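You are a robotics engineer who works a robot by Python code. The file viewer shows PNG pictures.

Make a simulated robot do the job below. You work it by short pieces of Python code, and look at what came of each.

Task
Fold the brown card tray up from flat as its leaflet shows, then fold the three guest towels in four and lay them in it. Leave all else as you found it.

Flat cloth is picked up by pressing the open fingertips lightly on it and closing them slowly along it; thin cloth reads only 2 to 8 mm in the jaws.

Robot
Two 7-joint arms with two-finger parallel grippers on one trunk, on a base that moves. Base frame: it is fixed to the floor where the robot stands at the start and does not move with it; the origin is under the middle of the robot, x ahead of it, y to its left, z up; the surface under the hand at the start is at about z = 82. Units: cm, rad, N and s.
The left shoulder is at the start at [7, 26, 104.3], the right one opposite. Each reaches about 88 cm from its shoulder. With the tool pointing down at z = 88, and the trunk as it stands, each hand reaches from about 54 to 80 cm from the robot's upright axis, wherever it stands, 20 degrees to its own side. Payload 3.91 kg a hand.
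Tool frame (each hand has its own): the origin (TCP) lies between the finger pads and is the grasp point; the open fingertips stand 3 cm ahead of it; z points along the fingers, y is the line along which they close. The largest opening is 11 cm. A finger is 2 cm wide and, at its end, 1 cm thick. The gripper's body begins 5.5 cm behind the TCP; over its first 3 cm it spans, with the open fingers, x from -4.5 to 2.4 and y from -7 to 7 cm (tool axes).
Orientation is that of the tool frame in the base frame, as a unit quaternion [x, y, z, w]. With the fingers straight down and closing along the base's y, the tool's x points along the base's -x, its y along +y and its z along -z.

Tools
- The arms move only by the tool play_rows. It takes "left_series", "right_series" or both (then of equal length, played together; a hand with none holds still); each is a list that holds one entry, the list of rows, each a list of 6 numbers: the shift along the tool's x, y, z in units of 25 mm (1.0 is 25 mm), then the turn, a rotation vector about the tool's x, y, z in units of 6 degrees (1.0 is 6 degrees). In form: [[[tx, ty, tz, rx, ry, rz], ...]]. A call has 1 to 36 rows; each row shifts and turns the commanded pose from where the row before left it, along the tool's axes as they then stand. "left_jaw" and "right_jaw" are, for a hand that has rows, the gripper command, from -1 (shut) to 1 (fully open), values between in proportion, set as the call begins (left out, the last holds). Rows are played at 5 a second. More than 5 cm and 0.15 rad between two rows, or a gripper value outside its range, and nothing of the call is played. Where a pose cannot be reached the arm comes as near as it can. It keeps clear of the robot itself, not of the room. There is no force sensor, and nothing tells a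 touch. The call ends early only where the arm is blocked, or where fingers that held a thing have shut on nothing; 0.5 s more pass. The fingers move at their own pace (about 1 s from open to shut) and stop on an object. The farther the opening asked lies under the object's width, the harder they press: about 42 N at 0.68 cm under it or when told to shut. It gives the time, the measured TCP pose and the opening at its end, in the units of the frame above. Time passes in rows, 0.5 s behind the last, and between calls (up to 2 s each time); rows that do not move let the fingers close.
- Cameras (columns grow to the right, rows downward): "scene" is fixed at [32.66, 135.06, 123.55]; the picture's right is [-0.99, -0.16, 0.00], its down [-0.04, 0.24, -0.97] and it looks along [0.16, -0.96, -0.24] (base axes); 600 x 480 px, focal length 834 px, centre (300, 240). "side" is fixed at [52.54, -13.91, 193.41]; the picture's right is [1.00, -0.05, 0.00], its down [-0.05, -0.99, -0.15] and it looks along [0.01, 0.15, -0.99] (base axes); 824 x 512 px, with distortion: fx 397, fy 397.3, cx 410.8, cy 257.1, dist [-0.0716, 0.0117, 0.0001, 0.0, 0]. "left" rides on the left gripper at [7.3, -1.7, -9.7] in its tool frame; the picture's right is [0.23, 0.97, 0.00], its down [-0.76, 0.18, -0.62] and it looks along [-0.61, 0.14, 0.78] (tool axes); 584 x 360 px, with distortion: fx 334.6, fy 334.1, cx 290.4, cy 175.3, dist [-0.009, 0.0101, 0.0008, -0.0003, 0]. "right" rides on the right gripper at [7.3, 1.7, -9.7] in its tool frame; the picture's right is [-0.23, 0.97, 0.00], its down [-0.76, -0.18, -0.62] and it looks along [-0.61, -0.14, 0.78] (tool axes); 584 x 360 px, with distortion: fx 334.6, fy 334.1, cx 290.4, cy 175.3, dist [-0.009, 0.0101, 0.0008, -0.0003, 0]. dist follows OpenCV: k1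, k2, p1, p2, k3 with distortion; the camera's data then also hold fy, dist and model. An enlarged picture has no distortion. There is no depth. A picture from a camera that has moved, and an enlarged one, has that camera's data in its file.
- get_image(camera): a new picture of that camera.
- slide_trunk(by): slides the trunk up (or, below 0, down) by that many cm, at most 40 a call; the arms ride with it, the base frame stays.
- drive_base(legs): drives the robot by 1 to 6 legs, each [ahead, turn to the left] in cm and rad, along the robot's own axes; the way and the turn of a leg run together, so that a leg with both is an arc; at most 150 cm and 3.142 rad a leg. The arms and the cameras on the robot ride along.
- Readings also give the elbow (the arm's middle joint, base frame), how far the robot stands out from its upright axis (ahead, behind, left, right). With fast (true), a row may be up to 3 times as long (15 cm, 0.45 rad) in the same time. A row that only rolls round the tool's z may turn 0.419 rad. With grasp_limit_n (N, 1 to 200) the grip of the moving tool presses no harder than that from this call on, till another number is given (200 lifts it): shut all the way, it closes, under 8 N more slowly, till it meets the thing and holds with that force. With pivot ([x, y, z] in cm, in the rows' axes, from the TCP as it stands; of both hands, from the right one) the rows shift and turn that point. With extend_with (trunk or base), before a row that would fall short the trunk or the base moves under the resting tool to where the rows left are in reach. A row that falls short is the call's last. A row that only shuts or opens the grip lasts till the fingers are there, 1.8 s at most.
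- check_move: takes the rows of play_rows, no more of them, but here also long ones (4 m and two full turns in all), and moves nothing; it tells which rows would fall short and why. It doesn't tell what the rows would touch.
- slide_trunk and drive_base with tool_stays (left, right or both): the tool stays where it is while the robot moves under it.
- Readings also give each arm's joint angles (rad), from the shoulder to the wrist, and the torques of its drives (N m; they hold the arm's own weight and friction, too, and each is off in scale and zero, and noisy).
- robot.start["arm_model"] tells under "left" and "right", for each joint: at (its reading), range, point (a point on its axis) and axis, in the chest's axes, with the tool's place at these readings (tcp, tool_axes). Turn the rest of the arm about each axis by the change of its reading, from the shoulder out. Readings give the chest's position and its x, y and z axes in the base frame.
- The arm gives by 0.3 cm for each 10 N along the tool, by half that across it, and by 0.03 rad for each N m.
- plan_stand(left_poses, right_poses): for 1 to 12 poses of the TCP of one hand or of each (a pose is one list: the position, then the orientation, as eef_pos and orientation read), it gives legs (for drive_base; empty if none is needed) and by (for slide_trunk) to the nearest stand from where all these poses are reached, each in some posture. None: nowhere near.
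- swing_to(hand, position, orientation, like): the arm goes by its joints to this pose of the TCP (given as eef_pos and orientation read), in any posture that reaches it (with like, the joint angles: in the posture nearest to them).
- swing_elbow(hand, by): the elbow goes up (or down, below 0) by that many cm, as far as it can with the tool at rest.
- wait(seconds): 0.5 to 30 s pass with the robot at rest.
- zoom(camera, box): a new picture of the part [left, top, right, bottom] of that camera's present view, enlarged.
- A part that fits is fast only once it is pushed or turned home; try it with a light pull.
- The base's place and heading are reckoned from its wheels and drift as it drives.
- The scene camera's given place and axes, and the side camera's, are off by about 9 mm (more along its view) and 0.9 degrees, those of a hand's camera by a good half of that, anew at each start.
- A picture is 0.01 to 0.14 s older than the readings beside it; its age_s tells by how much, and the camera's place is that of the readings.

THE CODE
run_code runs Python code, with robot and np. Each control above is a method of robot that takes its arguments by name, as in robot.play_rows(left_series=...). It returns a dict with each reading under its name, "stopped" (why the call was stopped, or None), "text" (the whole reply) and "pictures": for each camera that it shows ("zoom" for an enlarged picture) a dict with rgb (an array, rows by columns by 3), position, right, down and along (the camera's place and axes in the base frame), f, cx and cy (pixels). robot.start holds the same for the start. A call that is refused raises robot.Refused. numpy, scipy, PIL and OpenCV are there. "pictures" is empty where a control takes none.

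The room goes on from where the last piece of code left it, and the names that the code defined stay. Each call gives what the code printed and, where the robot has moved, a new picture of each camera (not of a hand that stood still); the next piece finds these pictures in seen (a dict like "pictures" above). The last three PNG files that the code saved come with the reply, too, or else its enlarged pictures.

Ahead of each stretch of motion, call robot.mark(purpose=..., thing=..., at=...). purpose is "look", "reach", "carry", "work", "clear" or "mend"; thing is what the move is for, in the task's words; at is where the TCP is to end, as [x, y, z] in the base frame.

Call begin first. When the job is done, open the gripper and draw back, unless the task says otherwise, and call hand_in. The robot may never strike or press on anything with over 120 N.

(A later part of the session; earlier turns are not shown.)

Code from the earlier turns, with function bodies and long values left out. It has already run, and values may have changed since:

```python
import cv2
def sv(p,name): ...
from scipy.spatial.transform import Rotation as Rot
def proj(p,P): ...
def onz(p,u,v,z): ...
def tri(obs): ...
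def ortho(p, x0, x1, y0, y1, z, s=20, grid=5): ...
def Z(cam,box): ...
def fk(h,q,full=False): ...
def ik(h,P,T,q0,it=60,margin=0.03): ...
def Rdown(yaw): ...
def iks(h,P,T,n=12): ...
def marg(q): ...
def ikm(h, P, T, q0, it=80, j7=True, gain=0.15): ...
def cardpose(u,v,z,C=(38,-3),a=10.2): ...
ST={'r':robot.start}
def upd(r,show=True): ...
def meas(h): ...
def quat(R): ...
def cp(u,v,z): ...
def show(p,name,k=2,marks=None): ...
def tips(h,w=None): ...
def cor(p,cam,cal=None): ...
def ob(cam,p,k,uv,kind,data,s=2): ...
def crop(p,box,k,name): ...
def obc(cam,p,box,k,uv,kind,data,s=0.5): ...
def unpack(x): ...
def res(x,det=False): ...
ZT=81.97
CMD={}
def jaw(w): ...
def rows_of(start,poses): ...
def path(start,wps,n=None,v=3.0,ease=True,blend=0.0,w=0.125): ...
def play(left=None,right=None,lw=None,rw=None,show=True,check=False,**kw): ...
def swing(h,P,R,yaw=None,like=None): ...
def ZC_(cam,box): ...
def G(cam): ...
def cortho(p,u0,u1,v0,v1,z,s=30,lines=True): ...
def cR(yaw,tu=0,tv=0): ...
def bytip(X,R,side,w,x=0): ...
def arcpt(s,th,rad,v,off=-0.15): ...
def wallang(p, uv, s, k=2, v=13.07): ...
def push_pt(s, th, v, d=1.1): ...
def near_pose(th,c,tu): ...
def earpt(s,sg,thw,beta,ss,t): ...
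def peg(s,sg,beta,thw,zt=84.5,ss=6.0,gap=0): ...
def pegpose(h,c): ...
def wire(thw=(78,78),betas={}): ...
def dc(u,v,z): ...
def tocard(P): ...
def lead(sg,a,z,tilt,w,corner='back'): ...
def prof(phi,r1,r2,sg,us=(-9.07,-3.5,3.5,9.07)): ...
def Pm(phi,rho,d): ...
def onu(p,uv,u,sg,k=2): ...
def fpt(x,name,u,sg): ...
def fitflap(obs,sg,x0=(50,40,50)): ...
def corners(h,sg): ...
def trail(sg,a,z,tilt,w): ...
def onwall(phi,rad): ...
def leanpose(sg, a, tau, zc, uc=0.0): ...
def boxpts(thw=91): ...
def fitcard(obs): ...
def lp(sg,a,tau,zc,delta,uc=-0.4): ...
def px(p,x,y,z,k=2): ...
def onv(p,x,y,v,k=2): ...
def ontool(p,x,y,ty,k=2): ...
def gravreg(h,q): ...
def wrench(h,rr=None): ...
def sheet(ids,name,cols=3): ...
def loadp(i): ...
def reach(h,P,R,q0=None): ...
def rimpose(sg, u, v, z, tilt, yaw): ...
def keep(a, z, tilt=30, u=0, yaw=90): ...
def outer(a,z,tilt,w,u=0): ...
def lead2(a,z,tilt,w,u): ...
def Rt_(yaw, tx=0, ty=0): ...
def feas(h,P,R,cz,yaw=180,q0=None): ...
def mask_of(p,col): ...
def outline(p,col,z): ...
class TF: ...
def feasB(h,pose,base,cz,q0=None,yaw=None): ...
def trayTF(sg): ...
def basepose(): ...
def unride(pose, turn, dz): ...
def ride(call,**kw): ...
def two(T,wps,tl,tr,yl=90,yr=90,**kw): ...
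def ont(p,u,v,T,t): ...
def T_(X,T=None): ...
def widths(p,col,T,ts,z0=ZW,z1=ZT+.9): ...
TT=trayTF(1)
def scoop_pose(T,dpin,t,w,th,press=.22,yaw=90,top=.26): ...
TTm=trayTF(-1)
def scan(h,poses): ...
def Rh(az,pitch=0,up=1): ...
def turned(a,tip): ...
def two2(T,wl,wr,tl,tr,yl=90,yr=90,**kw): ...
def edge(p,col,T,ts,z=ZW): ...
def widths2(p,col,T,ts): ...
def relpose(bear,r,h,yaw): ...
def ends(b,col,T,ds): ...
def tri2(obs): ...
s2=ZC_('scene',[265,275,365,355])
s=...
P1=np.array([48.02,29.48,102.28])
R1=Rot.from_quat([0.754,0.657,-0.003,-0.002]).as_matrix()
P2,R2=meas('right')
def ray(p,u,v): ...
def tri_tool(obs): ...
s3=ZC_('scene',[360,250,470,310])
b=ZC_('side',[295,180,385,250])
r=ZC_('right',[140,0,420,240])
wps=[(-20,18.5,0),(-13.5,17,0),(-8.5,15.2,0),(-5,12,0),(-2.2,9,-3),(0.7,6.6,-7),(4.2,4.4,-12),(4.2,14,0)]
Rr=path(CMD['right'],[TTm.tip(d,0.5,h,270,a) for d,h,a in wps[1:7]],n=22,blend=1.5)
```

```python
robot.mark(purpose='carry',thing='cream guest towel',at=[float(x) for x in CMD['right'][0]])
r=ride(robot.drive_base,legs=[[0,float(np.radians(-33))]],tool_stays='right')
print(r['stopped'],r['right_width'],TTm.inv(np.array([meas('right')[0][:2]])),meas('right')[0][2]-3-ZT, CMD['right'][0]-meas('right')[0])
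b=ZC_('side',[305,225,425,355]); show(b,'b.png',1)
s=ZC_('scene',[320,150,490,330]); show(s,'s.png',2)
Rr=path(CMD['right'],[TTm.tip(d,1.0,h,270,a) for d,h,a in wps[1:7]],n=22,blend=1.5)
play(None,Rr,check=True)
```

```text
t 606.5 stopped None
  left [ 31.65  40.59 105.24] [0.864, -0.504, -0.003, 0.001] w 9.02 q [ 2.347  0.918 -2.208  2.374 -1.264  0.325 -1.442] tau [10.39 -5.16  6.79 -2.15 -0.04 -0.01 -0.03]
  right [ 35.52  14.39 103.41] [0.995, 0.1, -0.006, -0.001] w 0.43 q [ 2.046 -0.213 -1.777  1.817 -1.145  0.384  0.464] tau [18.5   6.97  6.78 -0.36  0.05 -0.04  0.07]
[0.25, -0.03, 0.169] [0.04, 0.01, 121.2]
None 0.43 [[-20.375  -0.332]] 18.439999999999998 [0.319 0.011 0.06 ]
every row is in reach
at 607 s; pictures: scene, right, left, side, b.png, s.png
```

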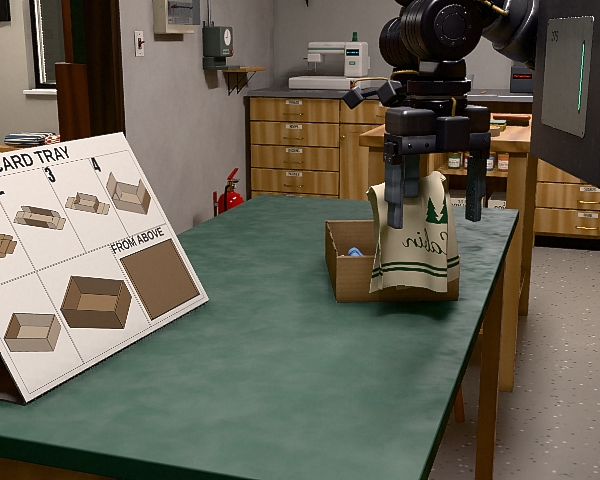

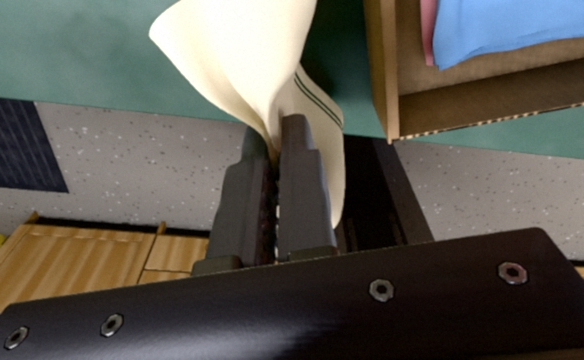

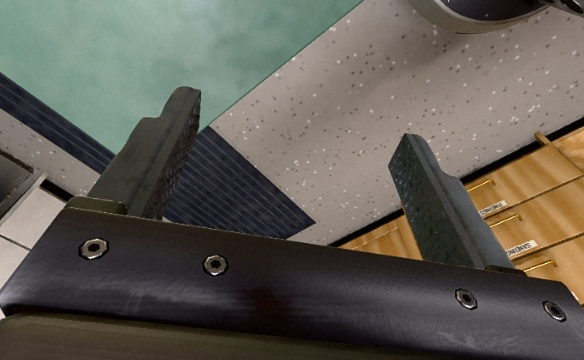

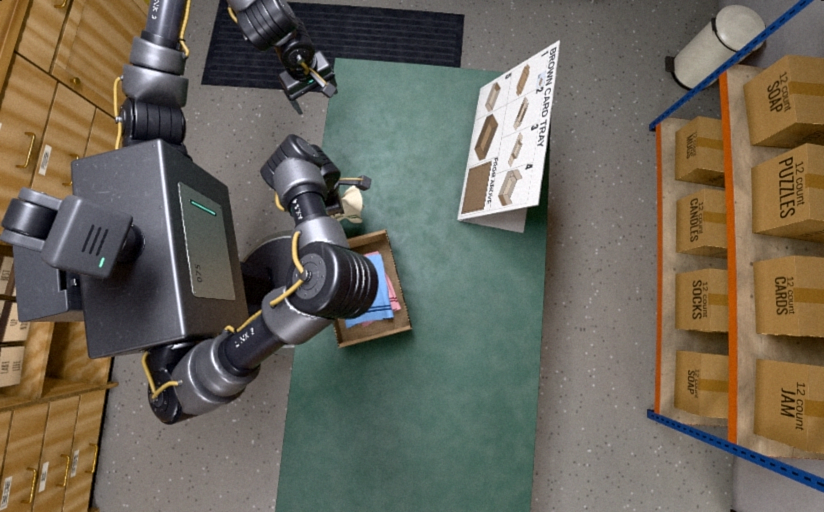

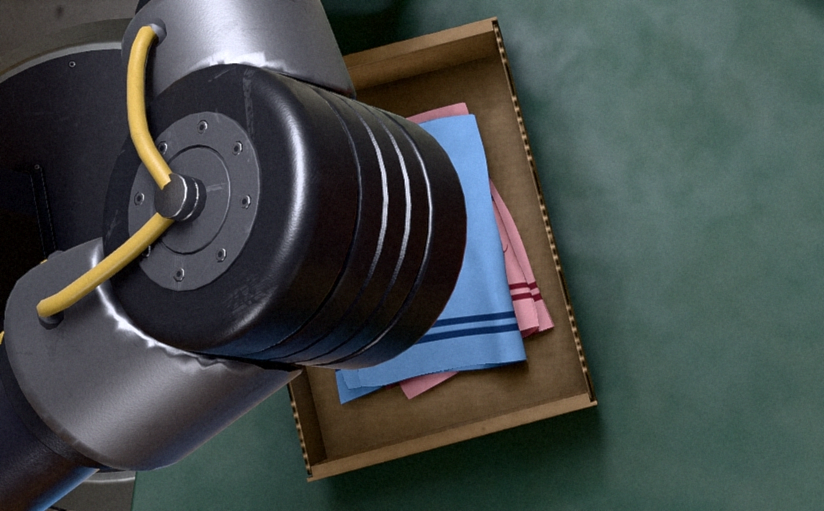

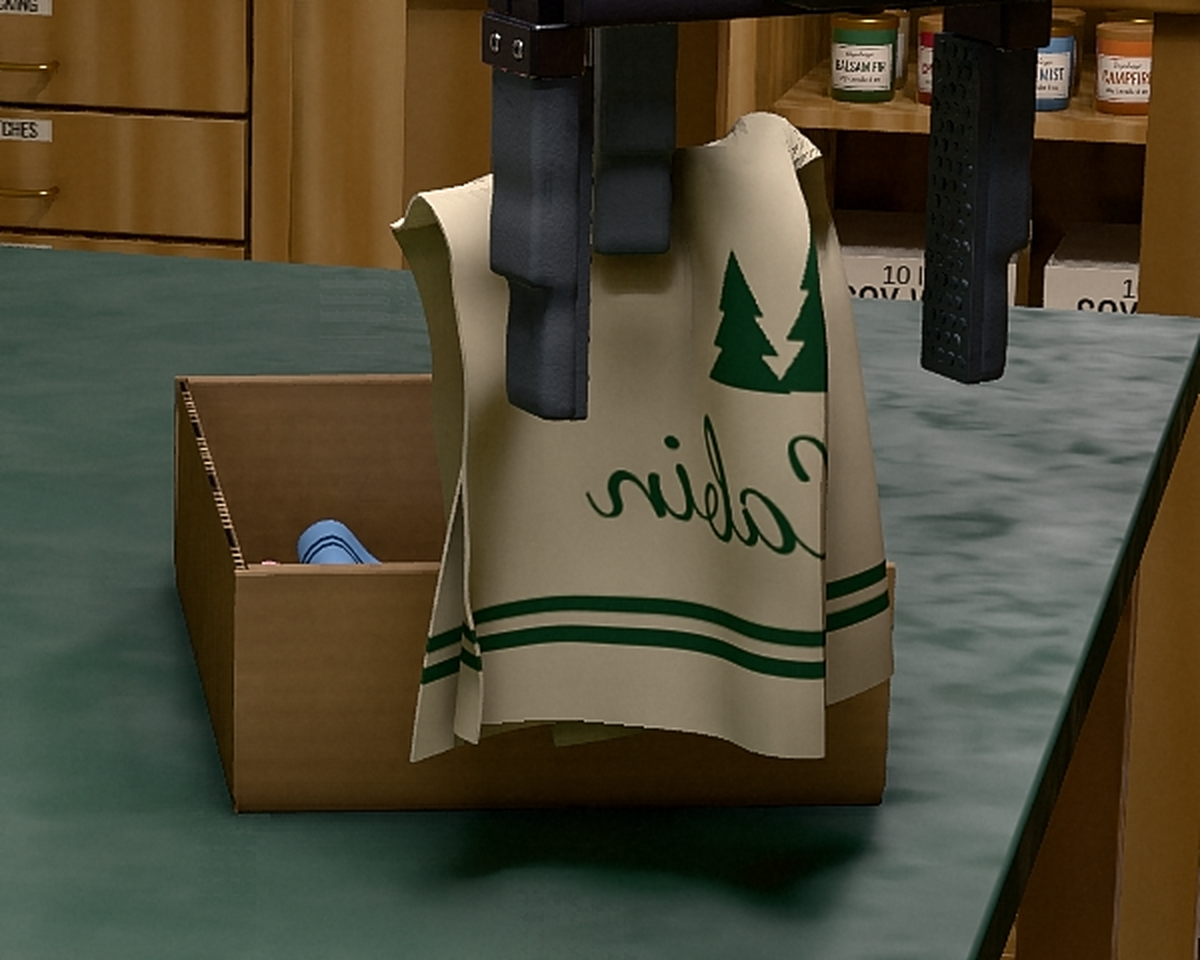

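```python
r=ZC_('right',[340,0,584,170]); show(r,'r.png',2)
b=ZC_('side',[305,225,425,355])
for nm,(u,v) in [('+v far',(497,18)),('-v far',(597,405)),('-v near',(308,481))]:
    print(nm,TTm.inv(np.array([onz(b,u,v,ZT+7.5)[:2]])))
rr=G('right')
print('+v near (hand)',TTm.inv(np.array([onz(rr,389,143,ZT+7.5)[:2]])))
pz=TTm.tip(4.2,1,4.4,270,-12); print(pz, TTm.inv(np.array([pz[0][:2]])))
for nm,(u,v),z in [('blue hem far',(526,361),3),('blue hem near',(341,403),1),('blue spine far',(475,115),2),('pink',(553,327),1)]:
    print(nm,TTm.inv(np.array([onz(b,u,v,ZT+z)[:2]])))
```

```text
+v far [[-13.226   9.956]]
-v far [[13.662  9.856]]
-v near [[13.535 -9.655]]
+v near (hand) [[-13.532  -9.798]]
(array([ 41.789, -10.052,  89.304]), array([[ 0.98 ,  0.193, -0.041],
       [ 0.197, -0.959,  0.204],
       [-0.   , -0.208, -0.978]])) [[4.824 1.   ]]
blue hem far [[9.651 5.857]]
blue hem near [[ 9.118 -7.472]]
blue spine far [[-8.061  6.647]]
pink [[7.83  8.198]]
at 607 s; pictures: r.png
```

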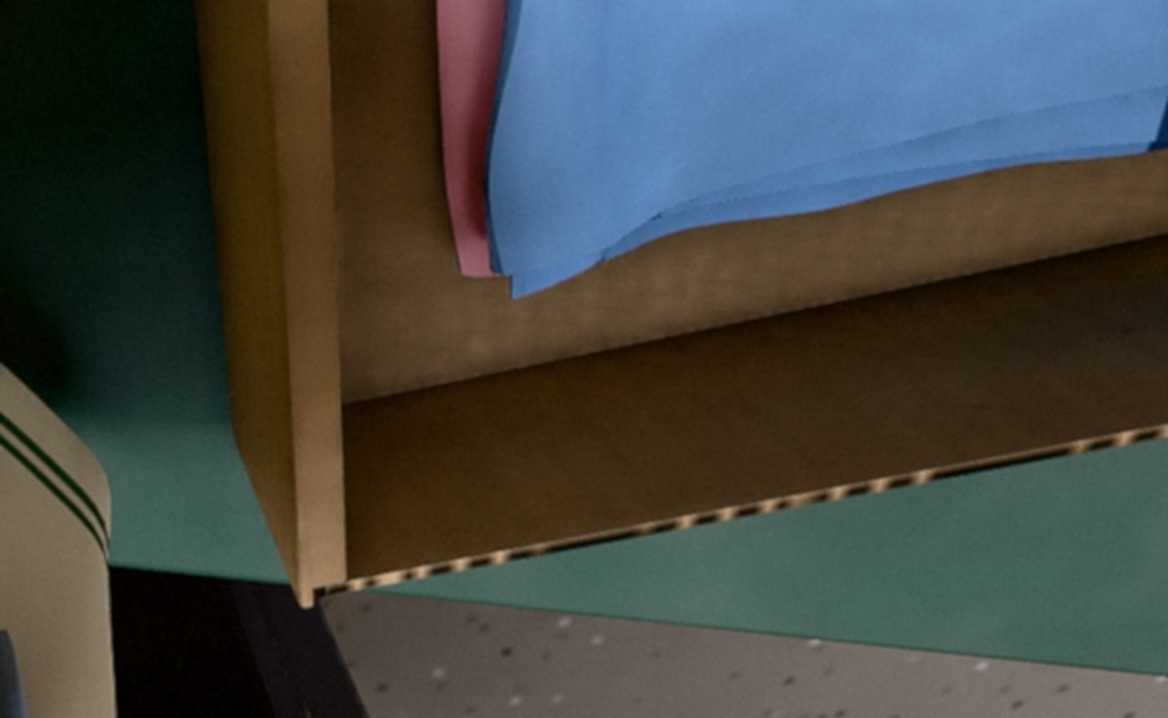

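```python
wq=[(-13.5,17,0),(-8.5,15.2,0),(-5,12,0),(-2.2,9,-3),(0.8,6.6,-7),(4.3,4.3,-12)]
Rr=path(CMD['right'],[TTm.tip(d,1.2,h,270,a) for d,h,a in wq],n=22,blend=1.5)
robot.mark(purpose='carry',thing='cream guest towel',at=[float(x) for x in Rr[-1][0]])
play(None,Rr,show=False); P,R=meas('right'); tp=P+3*R[:,2]; print(ST['r']['right_width'],TTm.inv(np.array([tp[:2]])),tp[2]-ZT)
b=ZC_('side',[305,225,425,355]); show(b,'b.png',1)
s=ZC_('scene',[310,170,480,320]); show(s,'s.png',2)
r=G('right'); show(r,'r.png',2)
```

```text
right rows 22 meas-cmd [-0.635 -0.059 -0.284] [ 0.154  0.692 -0.214]
0.43 [[4.218 0.535]] 4.018896331763941
at 613 s; pictures: scene, right, side, b.png, s.png, r.png
```

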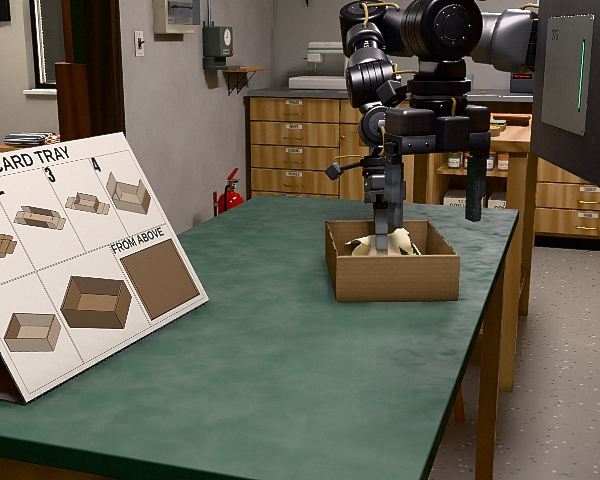

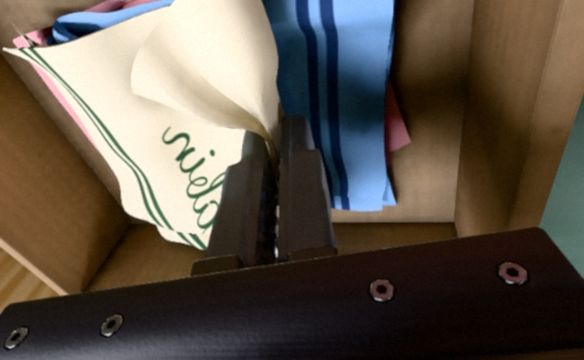

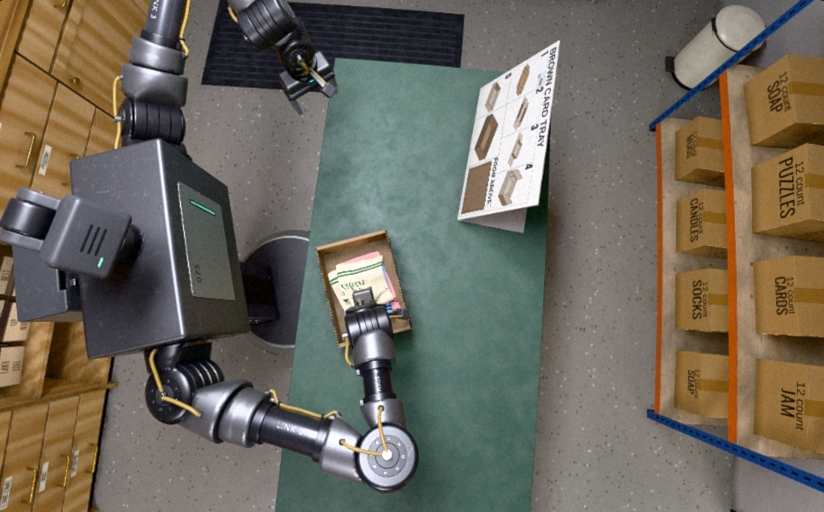

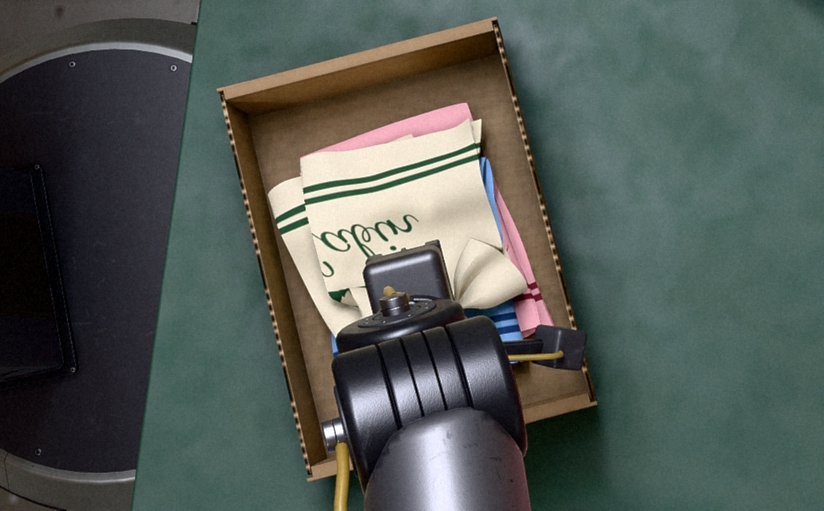

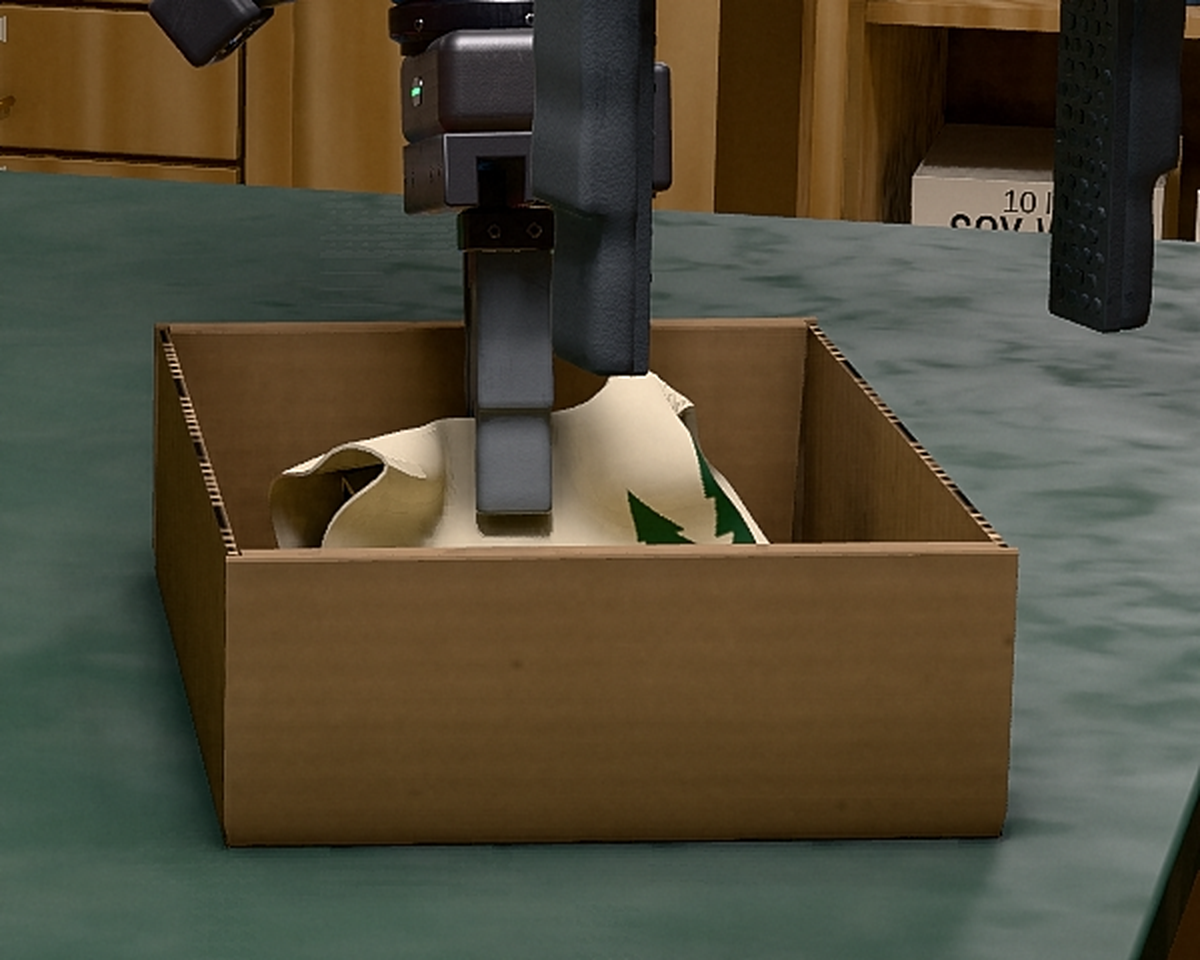

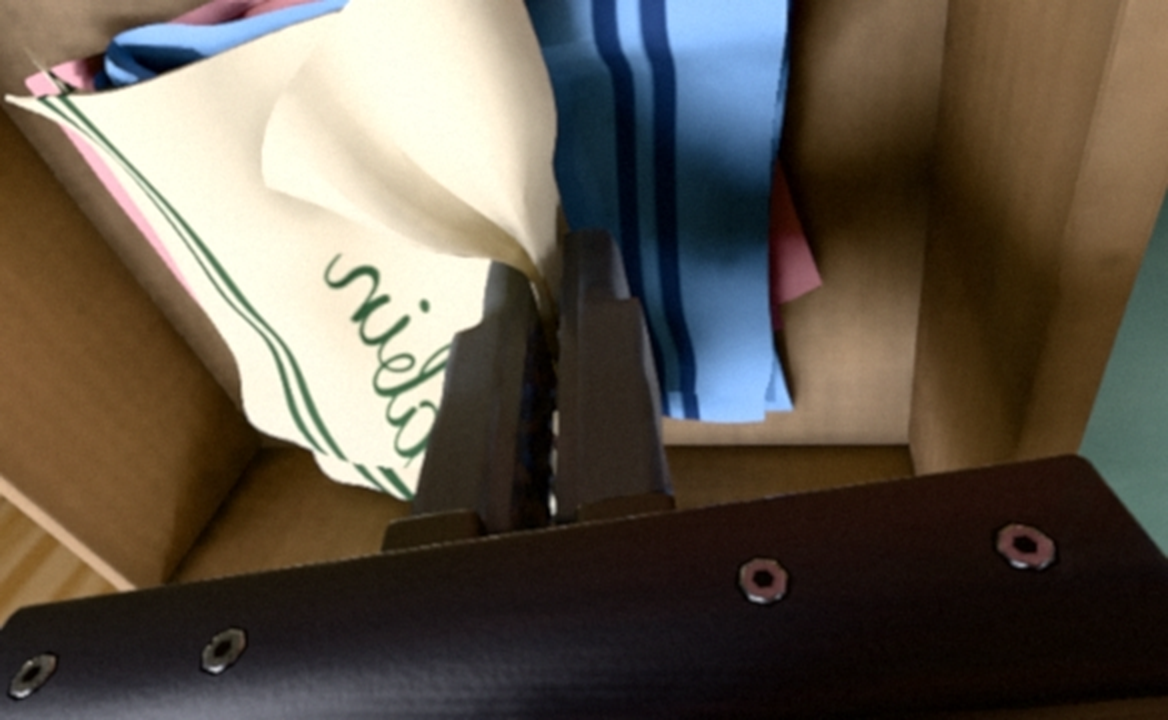

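```python
b2=ZC_('side',[332,243,402,290]); show(b2,'b2.png',2)
r=ZC_('right',[0,0,200,130]); show(r,'r.png',2)
l=G('left'); show(l,'l.png',1)
for nm,(u,v),z in [('inner+',(482,120),2.5),('outer+',(470,120),3.5),('X',(412,134),2.2),('fold+',(301,157),3.5),('fold-',(269,190),2.5)]:
    print(nm,TTm.inv(np.array([onz(b,u,v,ZT+z)[:2]])))
```

```text
inner+ [[-7.5    7.057]]
outer+ [[-7.549  6.277]]
X [[-7.856  1.997]]
fold+ [[-8.057 -5.8  ]]
fold- [[-6.531 -8.672]]
at 613 s; pictures: b2.png, r.png, l.png
```

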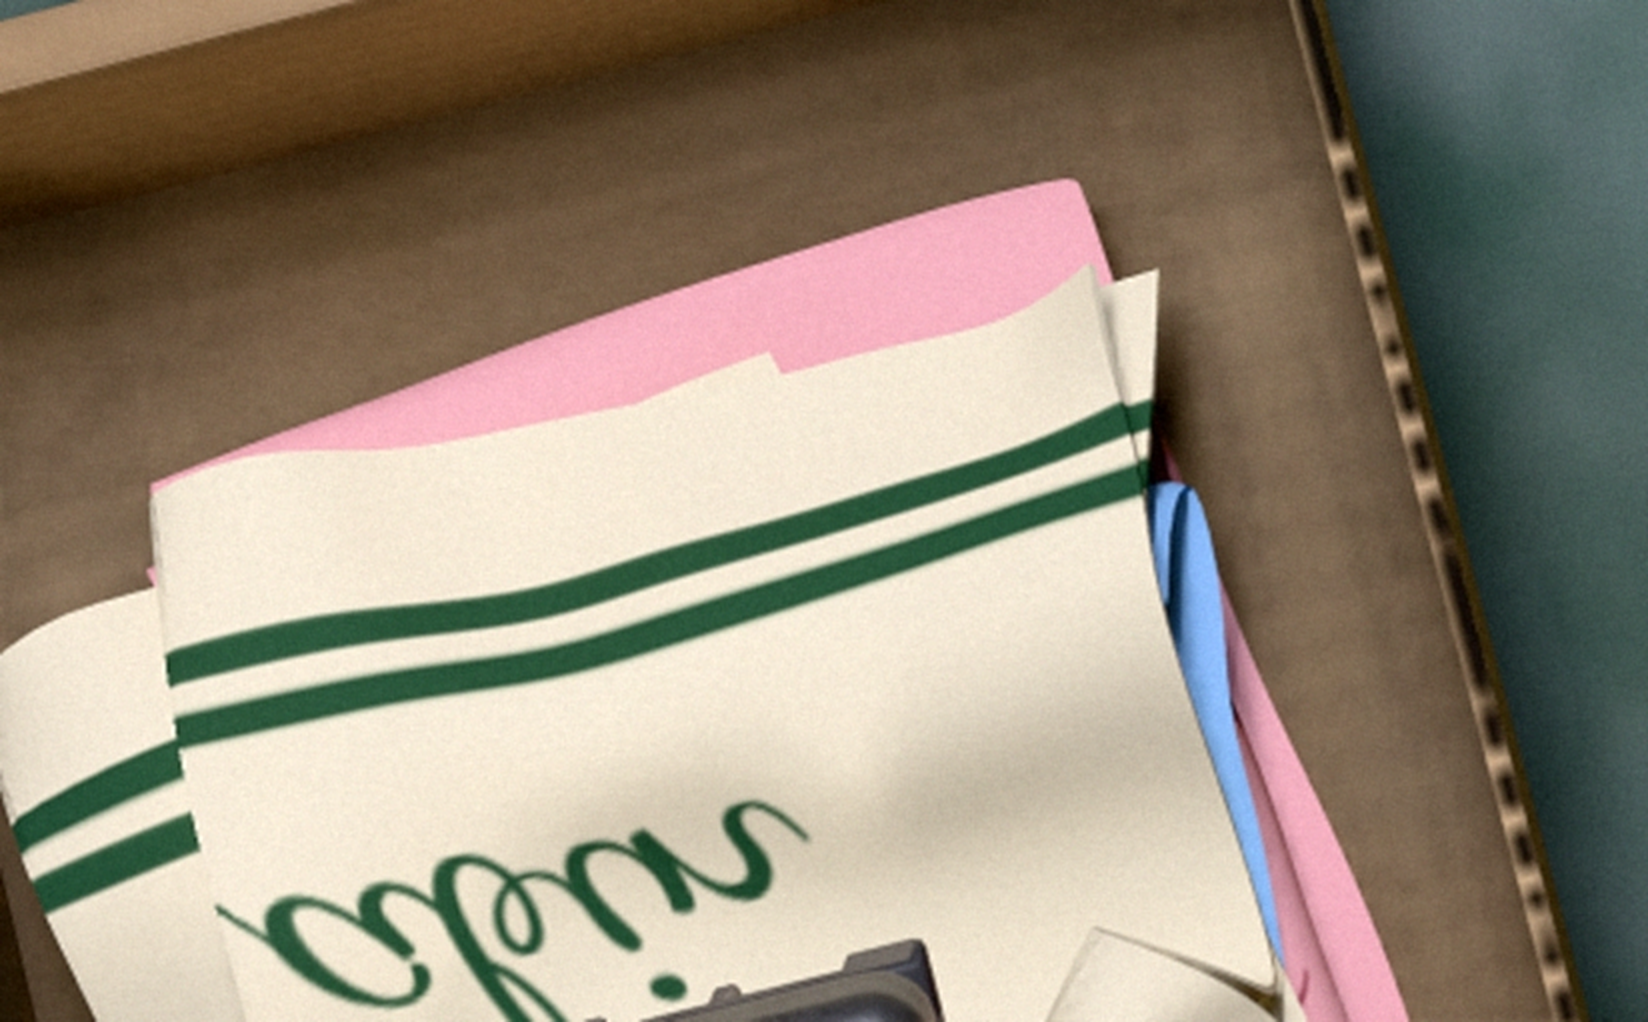

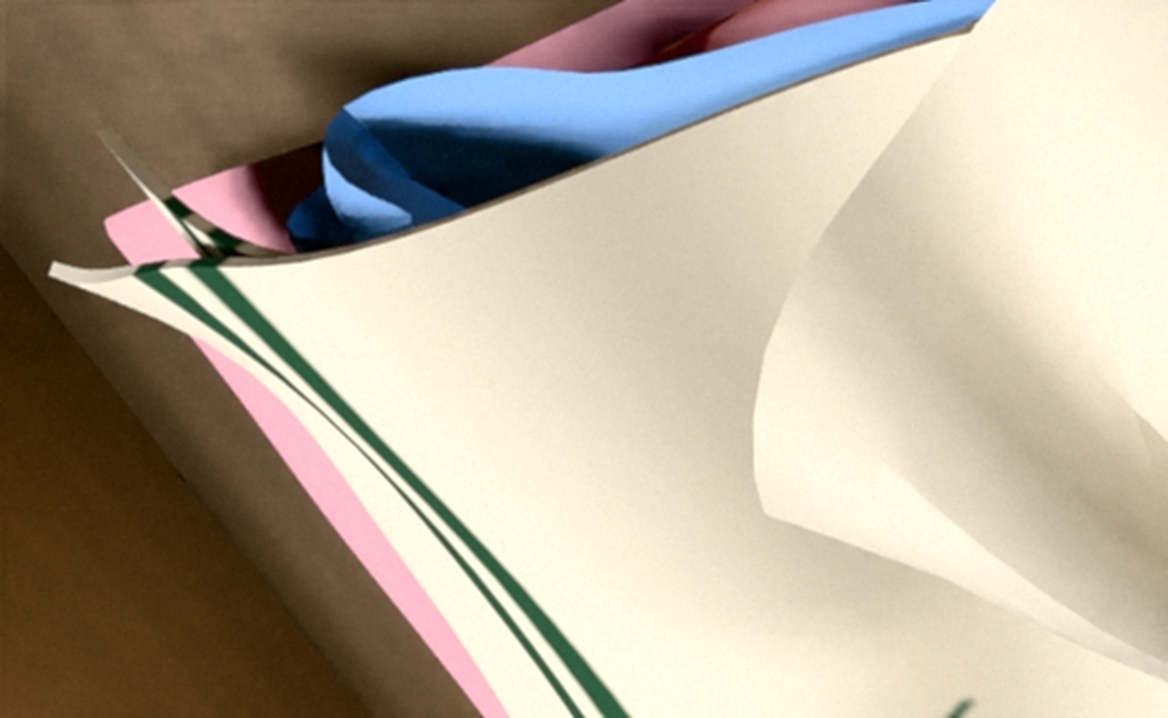

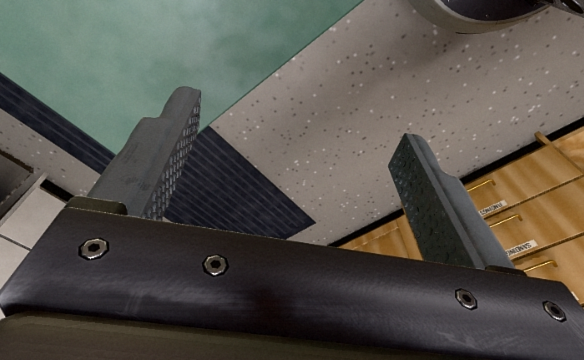

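```python
wq=[(0.5,8.5,-6),(-4.5,14,0),(-7.5,17,0),(-7.5,20,0)]
Rr=path(CMD['right'],[TTm.tip(d,1.2,h,270,a) for d,h,a in wq],n=14,blend=1.5)
robot.mark(purpose='mend',thing='cream guest towel',at=[float(x) for x in Rr[-1][0]])
play(None,Rr,show=False); print(ST['r']['right_width'])
b=ZC_('side',[305,225,425,355]); show(b,'b.png',1)
s=ZC_('scene',[310,150,480,320]); show(s,'s.png',2)
r=G('right'); show(r,'r.png',2)
```

```text
right rows 14 meas-cmd [-0.418 -0.069 -0.18 ] [ 0.274  0.718 -0.11 ]
0.43
at 618 s; pictures: scene, right, side, b.png, s.png, r.png
```

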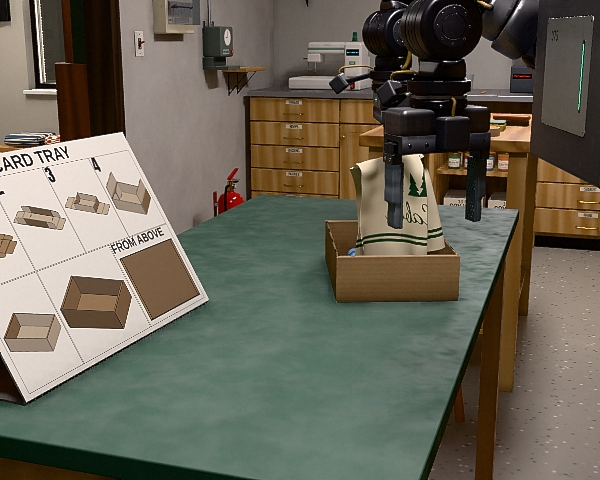

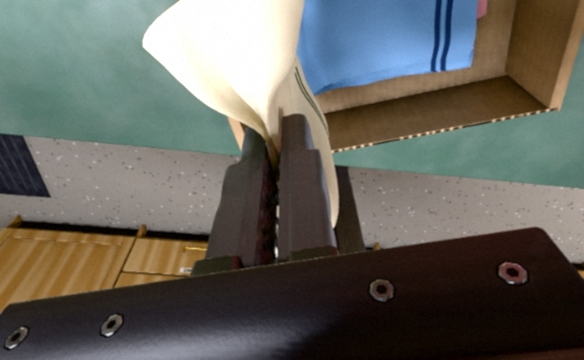

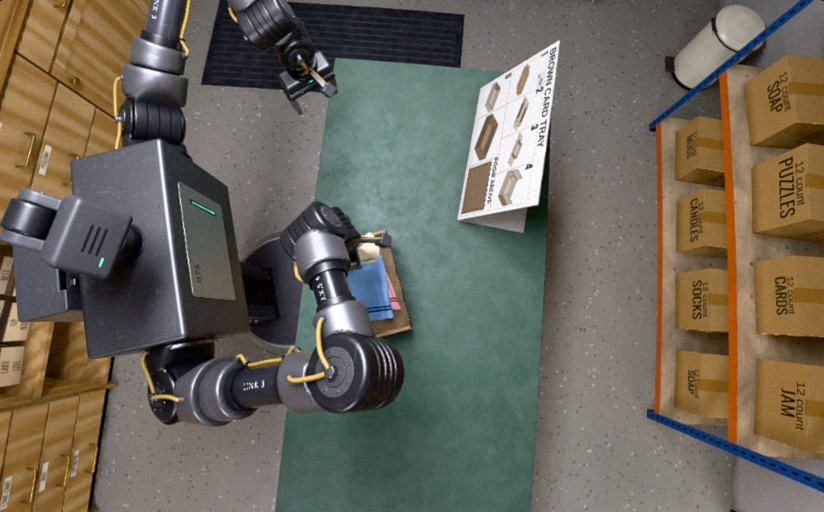

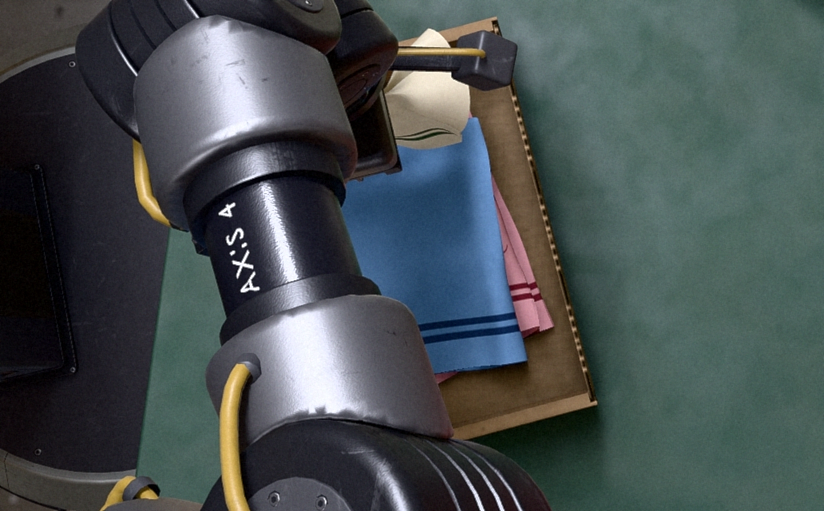

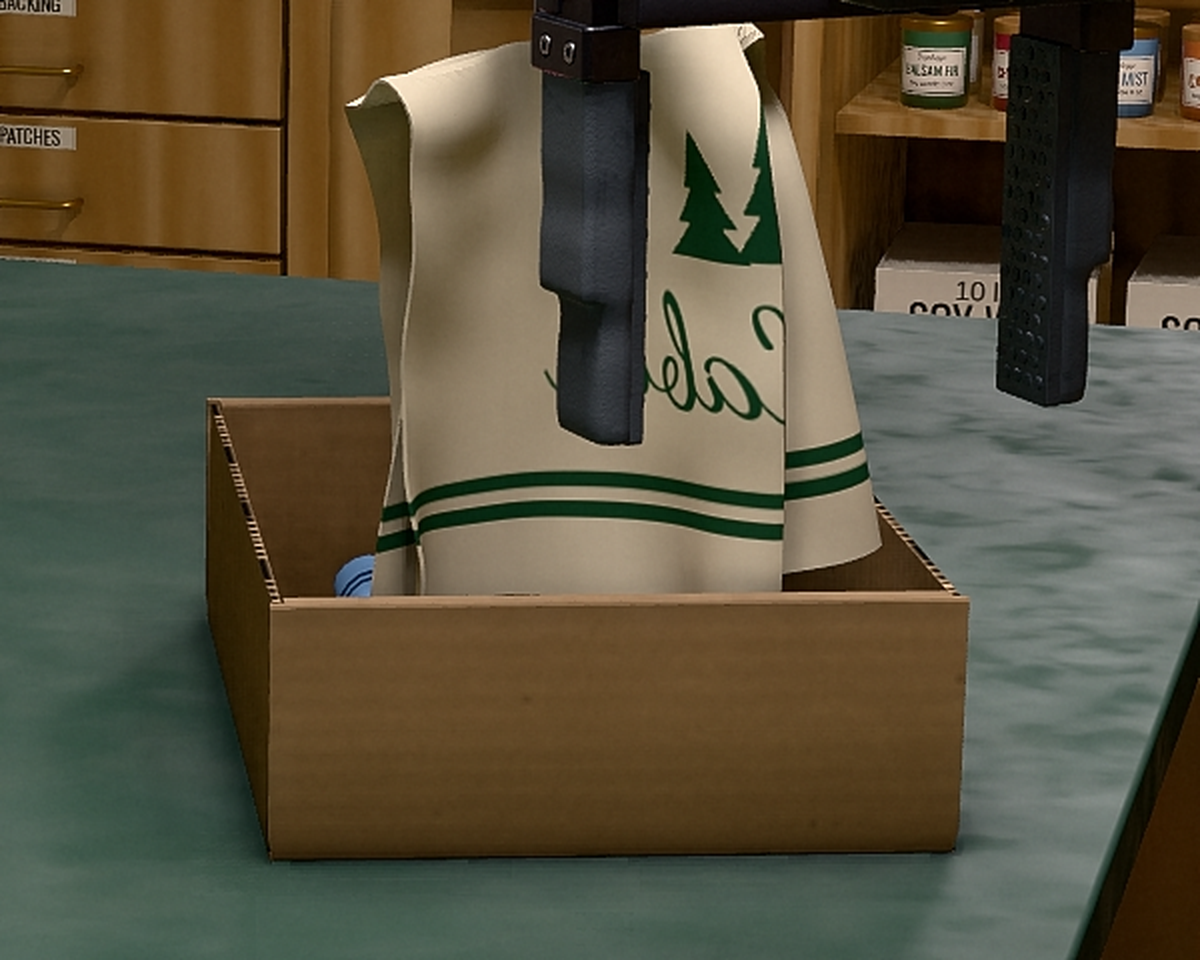

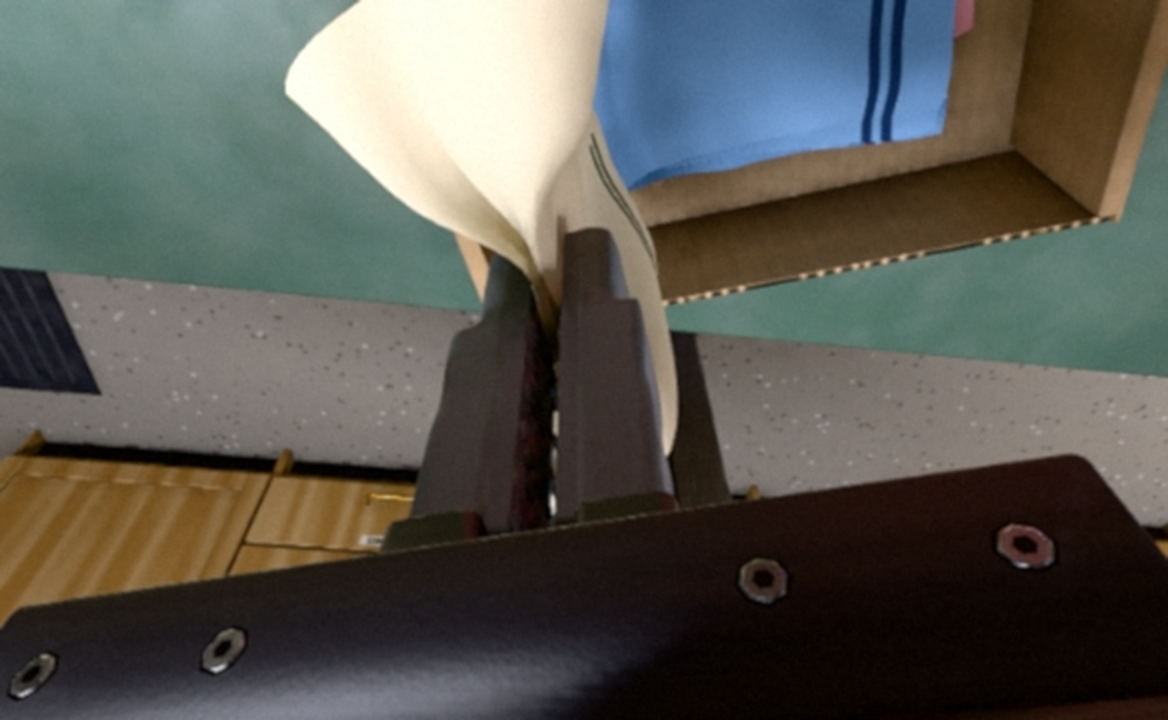

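```python
U=2.5
print(TT.tip(0,-U,10,90,0),TTm.tip(0,U,10,270,0))
out_=[TTm.tip(-5,1.5,23.8,270,0),TTm.tip(15,U,23.8,270,0),TTm.tip(19.5,U,21,270,0),TTm.tip(19.5,U,18.3,270,0)]
wq=[(-13.5,17.2,0),(-8.5,15.8,0),(-4,13.8,0),(-0.8,12.3,-2),(1.6,8.6,-7),(3.7,4.7,-12)]
in_=[TT.tip(d,-U,h,90,a) for d,h,a in wq]
scan('right',out_+in_)
R1_=path(CMD['right'],out_,n=18,blend=2)
R2_=path(R1_[-1],in_,n=18,blend=1.5)
play(None,R1_+R2_,check=True)
```

```text
(array([42.31 , -5.028, 94.97 ]), array([[ 0.98 ,  0.197,  0.   ],
       [ 0.197, -0.98 ,  0.   ],
       [ 0.   ,  0.   , -1.   ]])) (array([42.31 , -5.028, 94.97 ]), array([[ 0.98 ,  0.197,  0.   ],
       [ 0.197, -0.98 ,  0.   ],
       [ 0.   ,  0.   , -1.   ]]))
['0.0/0.37/j4', '0.0/0.23/j4', '0.0/0.24/j4', '0.0/0.23/j4', '0.0/0.21/j4', '0.0/0.22/j4', '0.0/0.26/j4', '0.0/0.31/j4', '0.0/0.40/j5', '0.0/0.34/j2']
every row is in reach
at 618 s; pictures: scene, side
```

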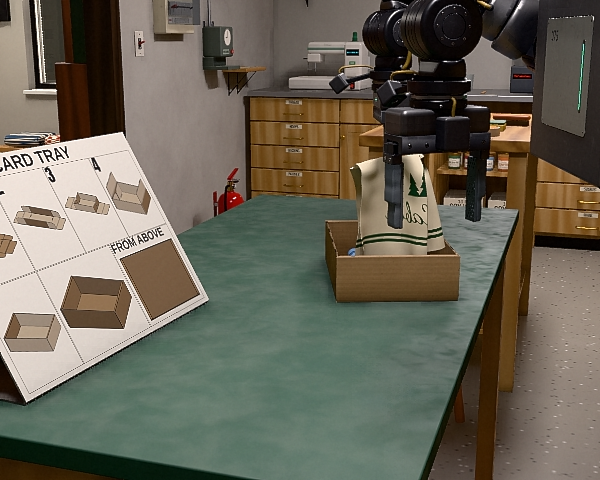

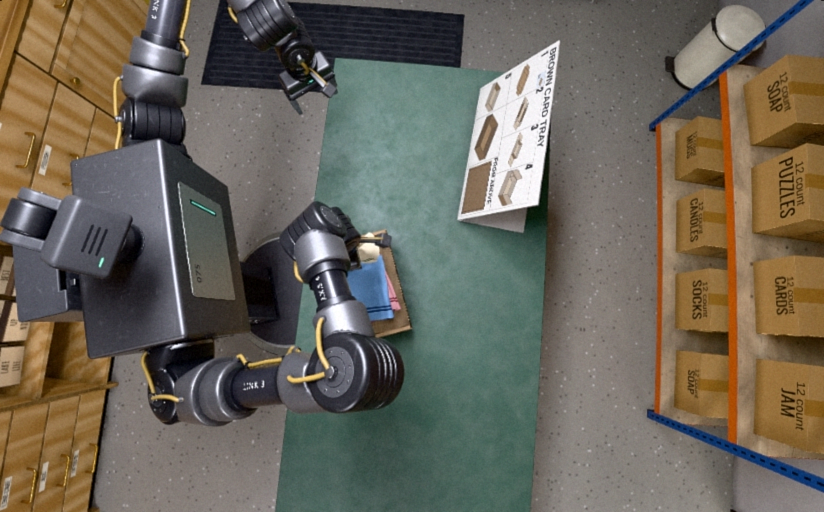

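```python
U=2.4
out_=[TTm.tip(-4,1.5,23.8,270,0),TTm.tip(15.5,U,23.8,270,0),TTm.tip(19.5,U,21,270,0),TTm.tip(19.5,U,18.3,270,0)]
in_=[TT.tip(d,-U,h,90,a) for d,h,a in wq]
R1_=path(CMD['right'],out_,n=19,blend=2)
R2_=path(R1_[-1],in_,n=20,blend=1.5)
robot.mark(purpose='mend',thing='cream guest towel',at=[float(x) for x in R1_[-1][0]])
r_=play(None,R1_,show=False)
s=ZC_('scene',[300,130,470,300]); show(s,'s0.png',1)
if not r_['stopped']:
    robot.mark(purpose='carry',thing='cream guest towel',at=[float(x) for x in R2_[-1][0]])
    play(None,R2_,show=False); P,R=meas('right'); tp=P+3*R[:,2]; print(ST['r']['right_width'],TT.inv(np.array([tp[:2]])),tp[2]-ZT)
b=ZC_('side',[305,225,425,355]); show(b,'b.png',2)
r=G('right'); show(r,'r.png',2)
```

```text
right rows 19 meas-cmd [-0.493 -0.145 -0.41 ] [ 0.263  0.832 -0.11 ]
   right rows 20 meas-cmd [-0.62  -0.092 -0.244] [ 0.139  0.964 -0.15 ]
0.43 [[ 3.749 -1.725]] 4.452441006607259
at 627 s; pictures: scene, right, side, s0.png, b.png, r.png
```

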